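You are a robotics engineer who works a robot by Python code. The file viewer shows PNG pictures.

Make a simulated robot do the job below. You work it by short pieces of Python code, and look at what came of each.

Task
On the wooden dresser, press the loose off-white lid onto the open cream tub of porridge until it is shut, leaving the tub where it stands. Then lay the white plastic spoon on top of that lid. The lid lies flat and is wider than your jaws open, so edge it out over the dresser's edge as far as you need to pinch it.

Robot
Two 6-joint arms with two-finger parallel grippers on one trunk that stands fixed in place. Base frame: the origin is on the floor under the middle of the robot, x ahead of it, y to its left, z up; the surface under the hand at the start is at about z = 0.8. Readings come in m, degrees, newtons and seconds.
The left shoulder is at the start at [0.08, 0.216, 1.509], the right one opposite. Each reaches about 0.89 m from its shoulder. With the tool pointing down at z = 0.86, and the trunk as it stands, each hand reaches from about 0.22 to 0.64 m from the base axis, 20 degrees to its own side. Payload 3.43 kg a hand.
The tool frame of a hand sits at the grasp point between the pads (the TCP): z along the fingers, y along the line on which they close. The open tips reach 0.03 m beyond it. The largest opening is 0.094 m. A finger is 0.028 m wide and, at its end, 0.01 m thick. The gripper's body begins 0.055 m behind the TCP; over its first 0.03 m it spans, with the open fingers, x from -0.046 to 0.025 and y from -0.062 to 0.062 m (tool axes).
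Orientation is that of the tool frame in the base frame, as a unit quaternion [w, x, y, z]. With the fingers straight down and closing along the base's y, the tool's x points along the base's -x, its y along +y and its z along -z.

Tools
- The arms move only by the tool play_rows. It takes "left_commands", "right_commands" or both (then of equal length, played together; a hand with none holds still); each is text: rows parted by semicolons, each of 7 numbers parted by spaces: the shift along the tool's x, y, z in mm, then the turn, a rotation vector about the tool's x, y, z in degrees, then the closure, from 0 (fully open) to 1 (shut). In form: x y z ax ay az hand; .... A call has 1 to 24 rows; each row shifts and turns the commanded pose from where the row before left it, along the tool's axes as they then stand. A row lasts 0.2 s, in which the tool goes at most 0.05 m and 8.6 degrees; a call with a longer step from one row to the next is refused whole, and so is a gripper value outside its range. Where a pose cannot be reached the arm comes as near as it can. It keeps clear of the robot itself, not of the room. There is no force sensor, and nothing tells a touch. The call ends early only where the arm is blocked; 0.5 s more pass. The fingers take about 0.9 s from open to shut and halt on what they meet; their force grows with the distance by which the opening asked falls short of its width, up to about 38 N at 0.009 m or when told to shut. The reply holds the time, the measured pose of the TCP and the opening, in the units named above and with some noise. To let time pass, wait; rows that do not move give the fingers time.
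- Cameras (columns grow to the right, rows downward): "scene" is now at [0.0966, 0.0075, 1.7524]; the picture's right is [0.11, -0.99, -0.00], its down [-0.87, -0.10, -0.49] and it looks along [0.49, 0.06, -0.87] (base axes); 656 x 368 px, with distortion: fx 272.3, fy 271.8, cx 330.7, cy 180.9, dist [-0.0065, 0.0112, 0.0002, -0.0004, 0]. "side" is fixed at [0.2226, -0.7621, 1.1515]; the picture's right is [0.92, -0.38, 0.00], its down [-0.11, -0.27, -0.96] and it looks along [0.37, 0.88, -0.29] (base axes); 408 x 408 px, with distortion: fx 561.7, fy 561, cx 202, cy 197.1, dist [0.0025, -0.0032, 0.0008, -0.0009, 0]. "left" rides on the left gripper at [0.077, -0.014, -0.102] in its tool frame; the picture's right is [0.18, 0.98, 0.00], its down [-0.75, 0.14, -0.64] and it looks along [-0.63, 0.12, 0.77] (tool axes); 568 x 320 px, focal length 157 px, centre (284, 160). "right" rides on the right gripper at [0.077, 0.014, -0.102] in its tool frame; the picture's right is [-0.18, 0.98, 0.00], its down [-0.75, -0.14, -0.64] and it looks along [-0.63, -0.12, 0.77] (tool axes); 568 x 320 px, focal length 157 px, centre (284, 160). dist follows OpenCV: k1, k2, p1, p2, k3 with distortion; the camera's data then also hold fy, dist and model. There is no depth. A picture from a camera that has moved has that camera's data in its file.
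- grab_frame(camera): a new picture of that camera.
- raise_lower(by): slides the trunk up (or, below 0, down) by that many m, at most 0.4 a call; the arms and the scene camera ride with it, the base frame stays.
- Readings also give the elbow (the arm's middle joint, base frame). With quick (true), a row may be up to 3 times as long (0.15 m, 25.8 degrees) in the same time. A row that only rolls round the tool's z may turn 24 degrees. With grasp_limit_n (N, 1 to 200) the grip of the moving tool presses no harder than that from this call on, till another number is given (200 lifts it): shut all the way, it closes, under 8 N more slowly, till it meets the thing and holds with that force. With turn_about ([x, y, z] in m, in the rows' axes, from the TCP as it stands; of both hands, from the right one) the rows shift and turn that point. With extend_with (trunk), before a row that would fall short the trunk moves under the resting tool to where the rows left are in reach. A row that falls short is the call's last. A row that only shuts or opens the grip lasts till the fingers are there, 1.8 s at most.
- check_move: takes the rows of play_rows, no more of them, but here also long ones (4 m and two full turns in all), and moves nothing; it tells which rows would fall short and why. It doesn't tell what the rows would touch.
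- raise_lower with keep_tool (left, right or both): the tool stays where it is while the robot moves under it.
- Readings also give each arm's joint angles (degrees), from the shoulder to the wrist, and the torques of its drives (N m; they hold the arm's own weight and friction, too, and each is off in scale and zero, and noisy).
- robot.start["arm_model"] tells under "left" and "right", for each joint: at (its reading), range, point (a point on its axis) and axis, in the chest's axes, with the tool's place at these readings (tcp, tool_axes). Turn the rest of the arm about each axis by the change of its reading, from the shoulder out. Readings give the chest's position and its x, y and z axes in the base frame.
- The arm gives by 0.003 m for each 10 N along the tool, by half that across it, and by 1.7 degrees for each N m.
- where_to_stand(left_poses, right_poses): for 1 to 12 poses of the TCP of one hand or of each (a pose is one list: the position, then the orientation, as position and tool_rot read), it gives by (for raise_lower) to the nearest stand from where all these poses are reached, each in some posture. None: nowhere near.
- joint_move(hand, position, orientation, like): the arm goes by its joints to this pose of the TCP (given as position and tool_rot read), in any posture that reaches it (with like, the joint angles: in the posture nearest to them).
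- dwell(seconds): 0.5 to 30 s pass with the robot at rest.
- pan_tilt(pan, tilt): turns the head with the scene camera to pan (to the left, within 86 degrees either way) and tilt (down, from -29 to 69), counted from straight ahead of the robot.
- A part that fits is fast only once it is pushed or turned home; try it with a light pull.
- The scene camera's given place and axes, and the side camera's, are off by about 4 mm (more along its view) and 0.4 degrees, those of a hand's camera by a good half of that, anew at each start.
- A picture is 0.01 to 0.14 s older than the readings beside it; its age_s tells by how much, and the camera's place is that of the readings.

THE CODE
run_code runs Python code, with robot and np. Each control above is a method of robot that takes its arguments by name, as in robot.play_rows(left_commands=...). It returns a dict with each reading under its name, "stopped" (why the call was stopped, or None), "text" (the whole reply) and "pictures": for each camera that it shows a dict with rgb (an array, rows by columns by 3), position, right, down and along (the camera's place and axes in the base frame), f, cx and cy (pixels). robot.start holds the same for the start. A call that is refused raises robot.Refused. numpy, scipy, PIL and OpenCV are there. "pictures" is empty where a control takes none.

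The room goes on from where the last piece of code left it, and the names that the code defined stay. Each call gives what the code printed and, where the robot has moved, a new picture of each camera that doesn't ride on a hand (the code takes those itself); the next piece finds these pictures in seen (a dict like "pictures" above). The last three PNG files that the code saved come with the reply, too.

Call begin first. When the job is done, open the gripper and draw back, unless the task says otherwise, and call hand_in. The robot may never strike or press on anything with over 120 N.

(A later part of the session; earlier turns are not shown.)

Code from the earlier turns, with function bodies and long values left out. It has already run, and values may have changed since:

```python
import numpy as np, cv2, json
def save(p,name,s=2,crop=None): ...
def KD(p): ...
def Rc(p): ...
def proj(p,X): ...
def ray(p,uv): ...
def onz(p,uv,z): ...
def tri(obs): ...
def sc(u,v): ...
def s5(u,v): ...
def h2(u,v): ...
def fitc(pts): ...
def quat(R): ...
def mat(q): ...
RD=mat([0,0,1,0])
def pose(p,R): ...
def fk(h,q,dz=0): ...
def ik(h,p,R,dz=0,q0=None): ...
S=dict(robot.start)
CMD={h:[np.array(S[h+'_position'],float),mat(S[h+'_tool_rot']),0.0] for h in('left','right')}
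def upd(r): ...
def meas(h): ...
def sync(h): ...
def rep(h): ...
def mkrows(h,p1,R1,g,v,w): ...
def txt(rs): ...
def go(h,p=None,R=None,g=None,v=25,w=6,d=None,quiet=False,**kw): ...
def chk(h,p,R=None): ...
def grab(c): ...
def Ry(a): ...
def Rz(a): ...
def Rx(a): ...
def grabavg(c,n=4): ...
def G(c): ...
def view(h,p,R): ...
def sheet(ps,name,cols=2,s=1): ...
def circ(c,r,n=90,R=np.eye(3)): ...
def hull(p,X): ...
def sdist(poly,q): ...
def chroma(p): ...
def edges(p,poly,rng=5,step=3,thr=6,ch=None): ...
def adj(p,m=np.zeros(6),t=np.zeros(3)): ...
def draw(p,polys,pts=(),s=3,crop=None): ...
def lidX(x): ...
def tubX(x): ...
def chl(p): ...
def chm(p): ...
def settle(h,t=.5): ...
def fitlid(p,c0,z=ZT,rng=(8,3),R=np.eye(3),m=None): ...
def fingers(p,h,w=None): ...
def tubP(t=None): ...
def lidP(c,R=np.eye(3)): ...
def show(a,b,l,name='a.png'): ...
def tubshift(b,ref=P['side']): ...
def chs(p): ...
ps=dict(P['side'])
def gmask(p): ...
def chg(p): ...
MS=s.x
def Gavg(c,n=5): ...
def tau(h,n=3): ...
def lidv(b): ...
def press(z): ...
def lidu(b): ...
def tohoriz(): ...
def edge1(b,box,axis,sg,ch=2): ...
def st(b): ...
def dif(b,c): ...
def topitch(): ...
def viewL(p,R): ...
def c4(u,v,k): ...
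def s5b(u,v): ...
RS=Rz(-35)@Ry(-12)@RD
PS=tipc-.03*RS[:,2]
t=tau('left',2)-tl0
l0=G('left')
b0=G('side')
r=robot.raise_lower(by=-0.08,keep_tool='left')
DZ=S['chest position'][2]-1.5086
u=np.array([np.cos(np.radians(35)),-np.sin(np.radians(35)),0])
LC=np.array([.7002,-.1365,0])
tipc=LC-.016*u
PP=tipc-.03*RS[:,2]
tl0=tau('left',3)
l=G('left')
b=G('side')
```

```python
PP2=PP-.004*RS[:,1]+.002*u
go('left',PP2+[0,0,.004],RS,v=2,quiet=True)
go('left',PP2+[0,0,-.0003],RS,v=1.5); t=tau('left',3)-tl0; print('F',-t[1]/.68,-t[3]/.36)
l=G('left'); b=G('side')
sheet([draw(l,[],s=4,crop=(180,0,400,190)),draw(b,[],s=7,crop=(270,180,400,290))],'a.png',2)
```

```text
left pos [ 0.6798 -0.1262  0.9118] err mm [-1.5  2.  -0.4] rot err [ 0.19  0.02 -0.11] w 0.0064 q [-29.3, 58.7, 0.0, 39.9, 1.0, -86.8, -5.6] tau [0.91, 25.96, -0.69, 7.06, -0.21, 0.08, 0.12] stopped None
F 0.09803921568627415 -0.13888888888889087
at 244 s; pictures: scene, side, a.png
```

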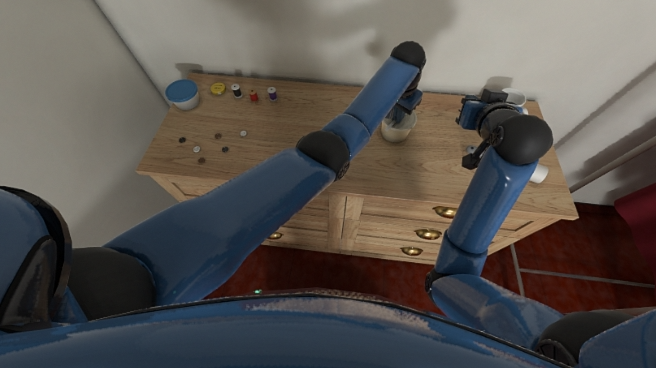

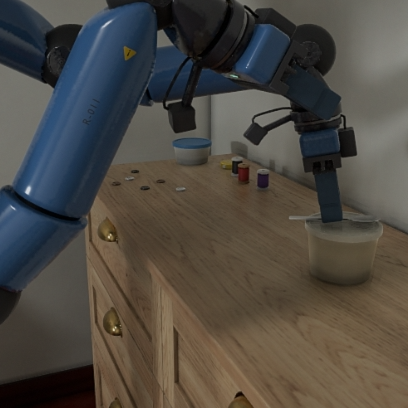

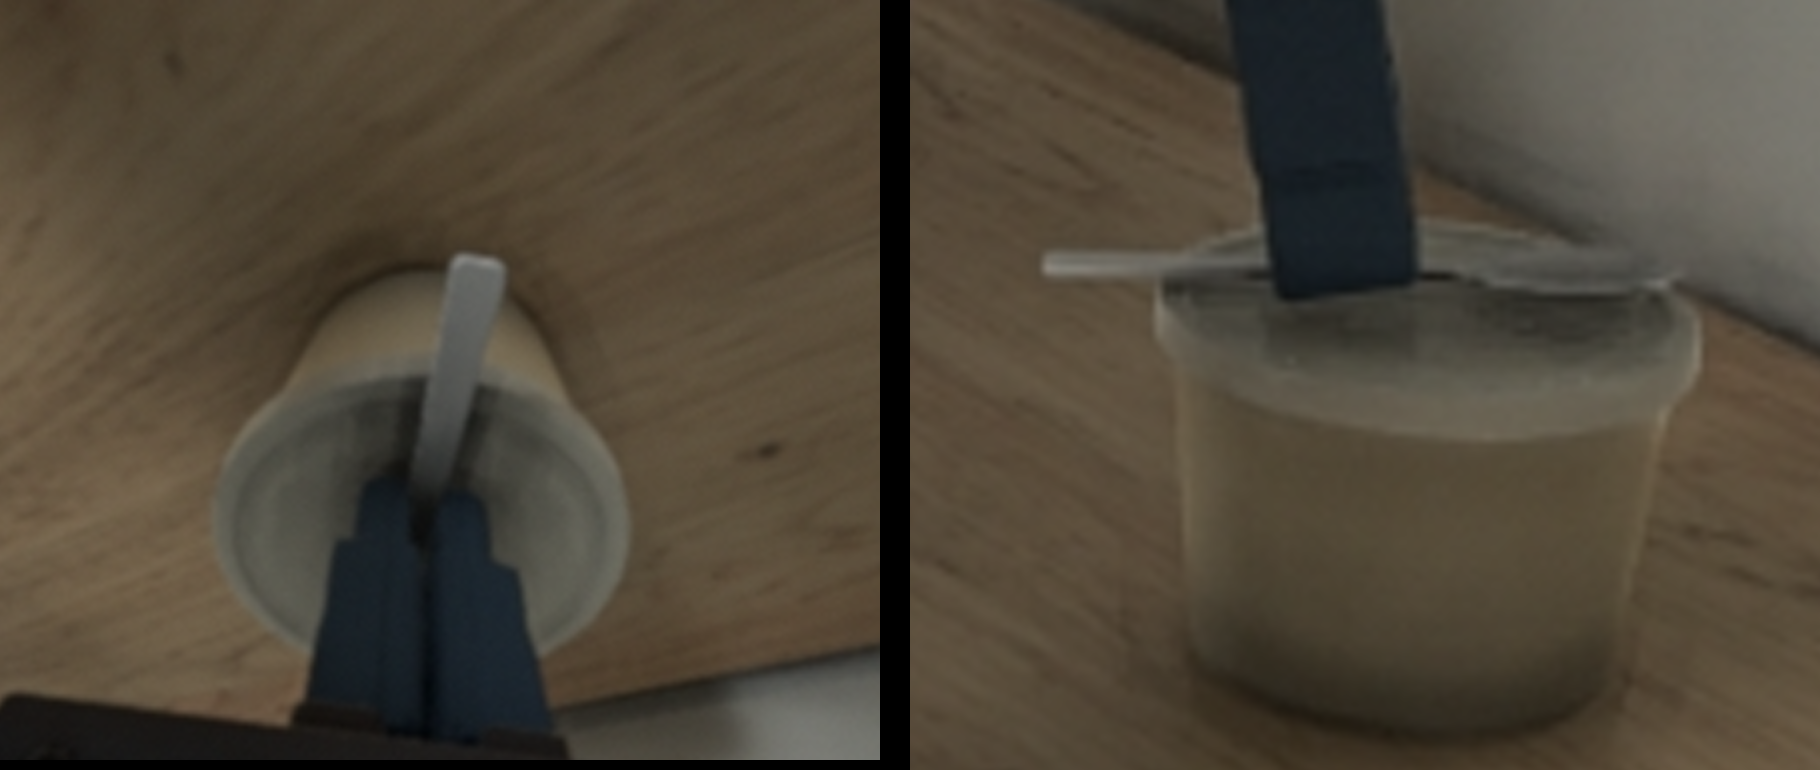

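```python
for dzz in (-.0016,-.0029,-.0042,-.0055):
    go('left',PP2+[0,0,dzz],RS,v=1.5,quiet=True); t=tau('left',4)-tl0; F=(-t[1]/.68-t[3]/.36)/2; print(dzz,meas('left')[0],'F',-t[1]/.68,-t[3]/.36)
    if F>.7: break
l=G('left'); b=G('side')
sheet([draw(l,[],s=4,crop=(180,0,400,190)),draw(b,[],s=7,crop=(270,180,400,290))],'a.png',2)
```

```text
-0.0016 [ 0.6808 -0.1262  0.9113] F 0.36519607843136953 -0.5115740740740751
-0.0029 [ 0.6809 -0.1262  0.9112] F 2.696078431372547 2.1273148148148118
at 249 s; pictures: scene, side, a.png
```

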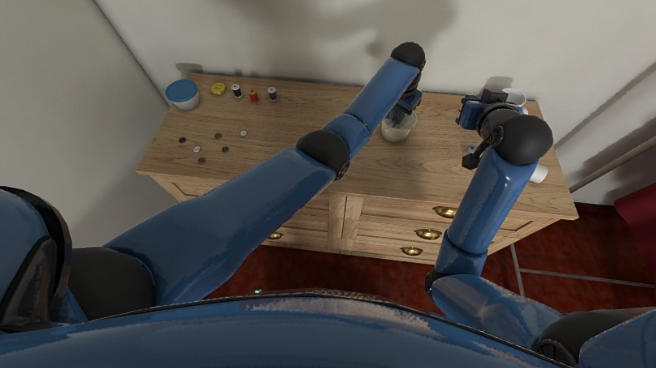

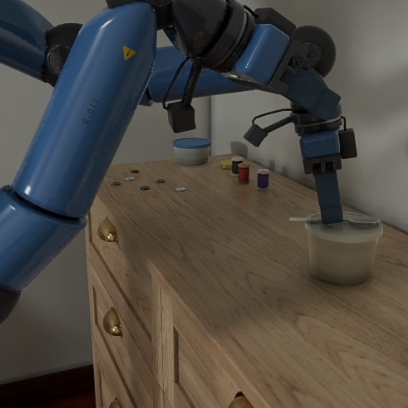

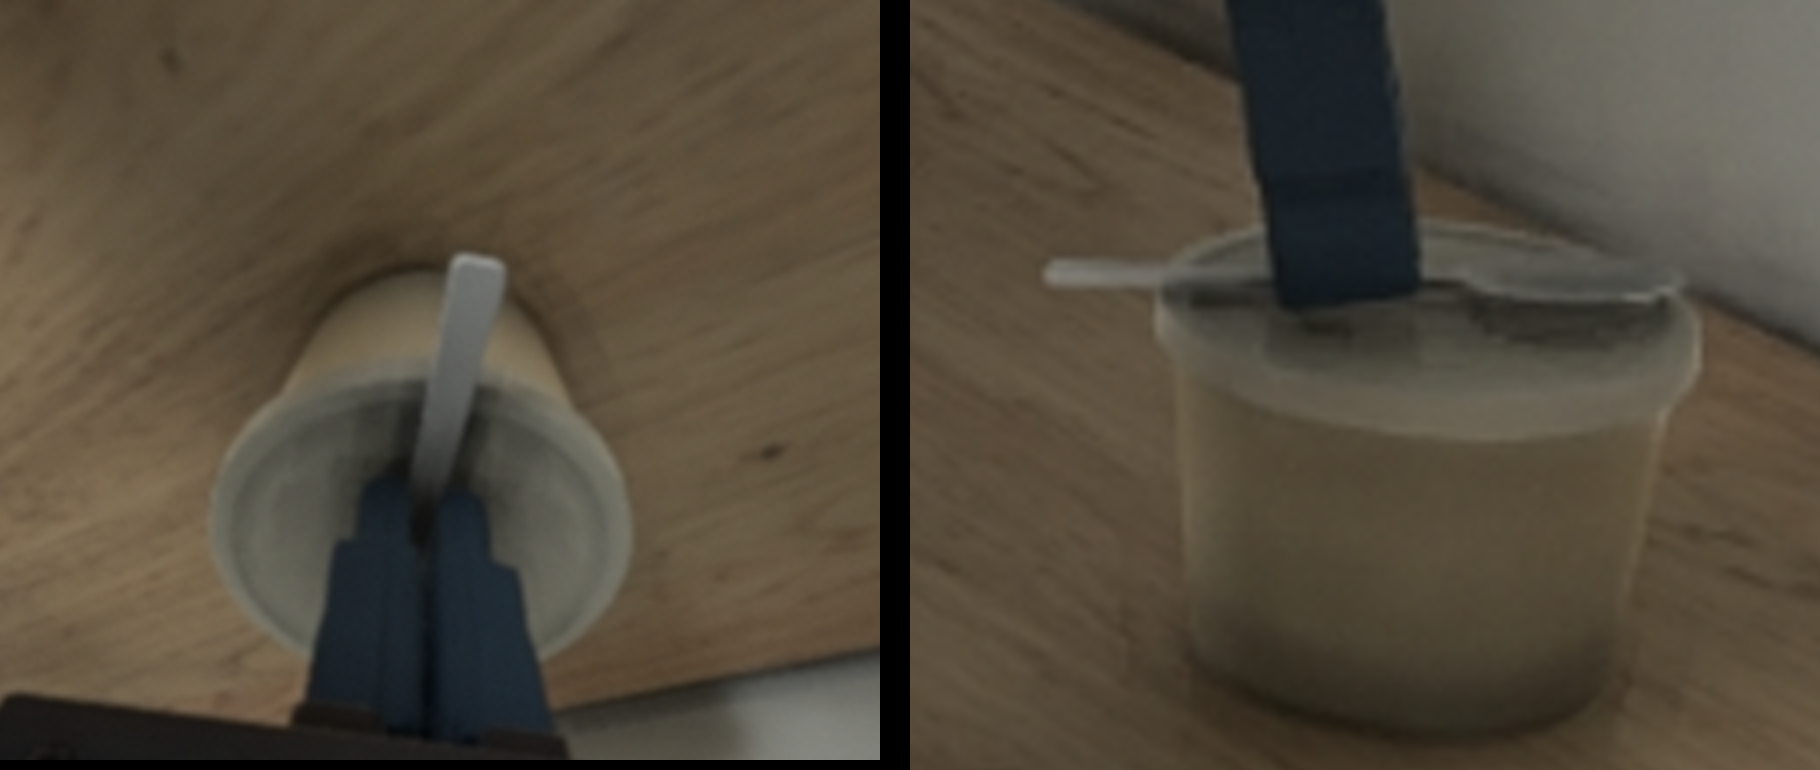

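```python
go('left',PP2+[0,0,-.0011],RS,v=1.5,quiet=True)
r=robot.play_rows(left_commands='; '.join('0 0 0 0 0 0 %.3f'%g for g in (.89,.89,.85,.8,.75,.7,.7))); upd(r); CMD['left'][2]=.7; settle('left')
l0=G('left')
go('left',d=[0,0,.012],v=3,quiet=True)
go('left',d=[0,0,.03],v=8); 
l=G('left'); b=G('side')
sheet([draw(l0,[],s=3,crop=(180,0,400,190)),draw(l,[],s=3,crop=(180,0,400,190)),draw(b,[],s=5,crop=(270,180,400,294))],'a.png',3)
```

```text
left pos [ 0.6809 -0.1261  0.9112] err mm [-0.4  2.1 -0.2] rot err [ 0.22  0.13 -0.11] w 0.0283 q [-29.3, 59.2, 0.0, 38.7, 1.1, -86.2, -5.7] tau [0.91, 24.62, -0.4, 7.65, -0.13, -0.04, 0.23] stopped None
left pos [ 0.6816 -0.1269  0.954 ] err mm [0.3 1.3 0.6] rot err [ 0.22  0.13 -0.11] w 0.0283 q [-29.4, 60.5, 0.0, 44.0, 1.1, -92.7, -5.5] tau [0.88, 24.85, -0.71, 7.64, -0.16, -0.12, 0.26] stopped None
at 254 s; pictures: scene, side, a.png
```

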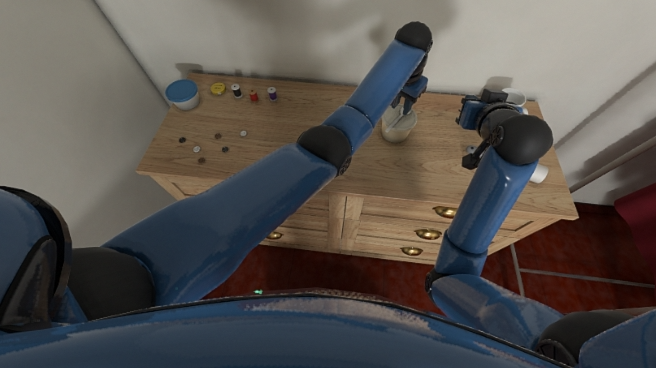

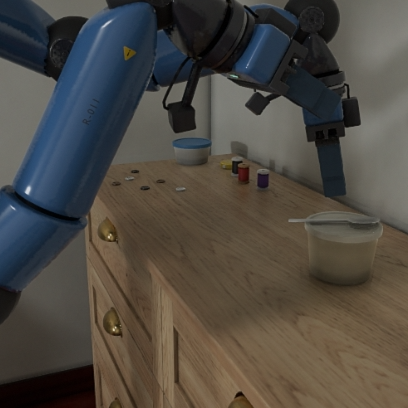

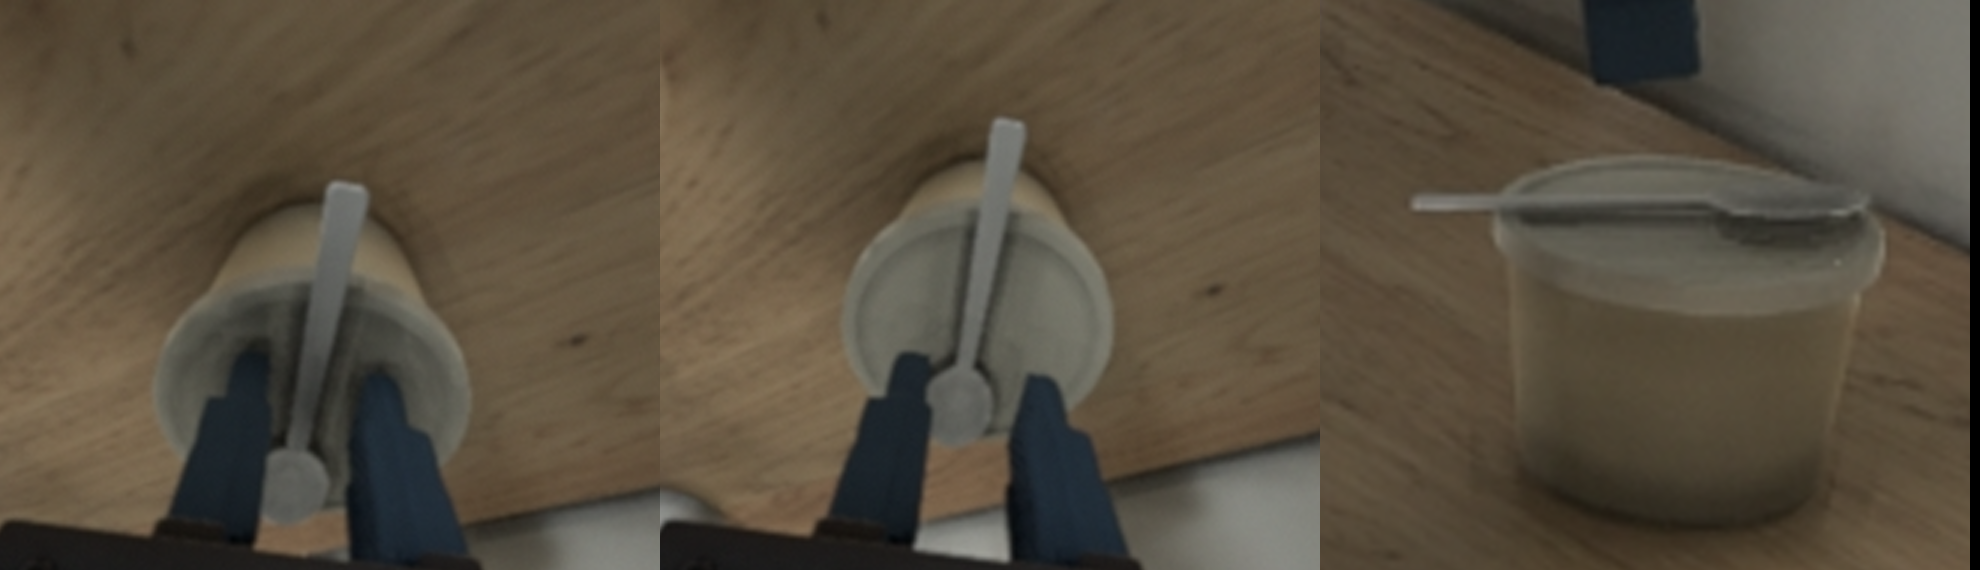

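```python
go('left',[.65,-.03,.99],Rz(-25)@Ry(-25)@RD,v=15,g=0,quiet=True,grasp_limit_n=200)
z0=S['chest position'][2]
r=robot.raise_lower(by=0.2); upd(r); DZ=S['chest position'][2]-1.5086
sync('left');sync('right')
go('left',[.52,.22,1.18],Ry(-40)@RD,v=20,g=0)
go('right',[.50,-.30,1.25],Ry(-60)@RD,v=20,g=0)
b0=G('side'); upd(robot.dwell(seconds=3)); b=Gavg('side',2); c=G('scene')
print(st(b),lidu(b),'change in 4 s',np.abs(b['rgb']-b0['rgb'])[200:290,280:390].mean())
q=adj(b,MS)
sheet([draw(ps,[],s=2),draw(b,[],s=2)],'a.png',2)
sheet([draw(q,[hull(q,tubP())],s=7,crop=(275,190,395,295)),draw(c,[],s=7,crop=(330,100,450,205))],'b.png',2)
```

```text
left pos [0.5175 0.2177 1.1785] err mm [-2.5 -2.3 -1.5] rot err [-0.44 -0.5   0.21] w 0.0941 q [0.6, 7.5, 0.0, 135.5, 0.6, -102.6, 0.1] tau [1.33, 10.7, -0.14, 6.7, -0.21, 0.68, 0.11] stopped None
right pos [ 0.5031 -0.2987  1.253 ] err mm [3.1 1.3 3. ] rot err [-0.1  -0.   -0.06] w 0.0941 q [18.9, 4.9, 0.0, 145.2, 16.2, -91.4, -9.3] tau [-0.63, 9.06, -0.47, 5.22, 0.07, 0.91, 0.02] stopped None
{'lidtopL': 213.44, 'lidbot': 242.58, 'lidR': 382.28, 'tubbotL': 280.06, 'tubbot': 284.24} [303.64, 382.28] change in 4 s 0.7337205387205388
at 268 s; pictures: scene, side, a.png, b.png
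```

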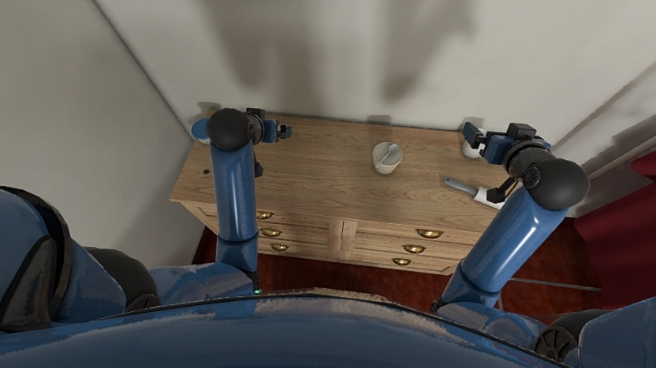

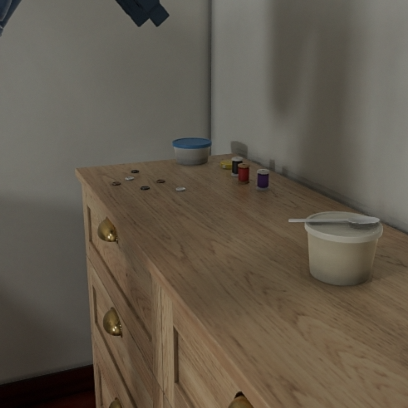

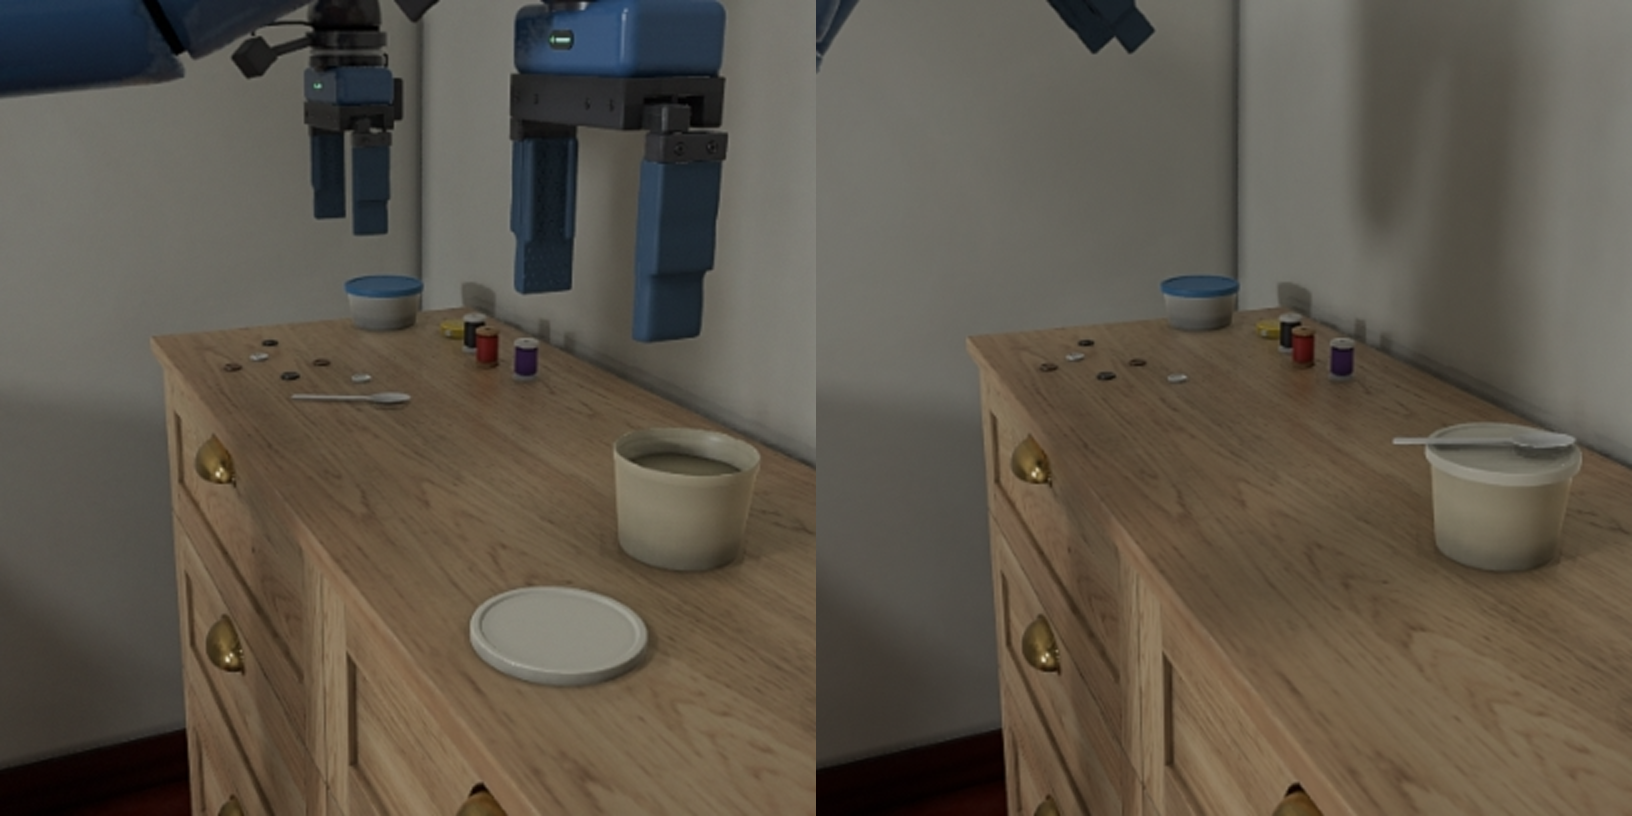

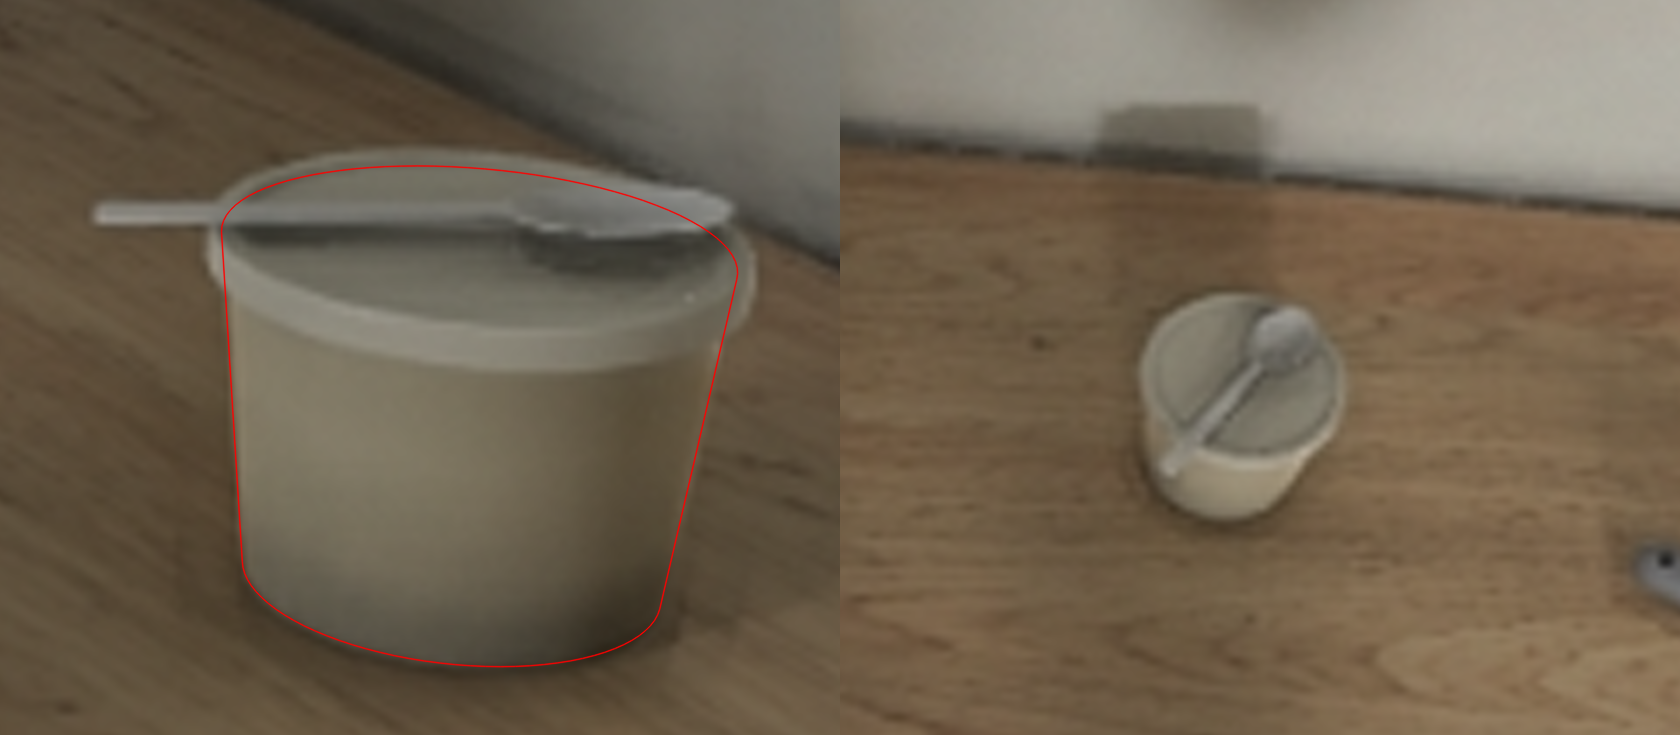

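Request:
hand_in()

```text
Handed in.
```

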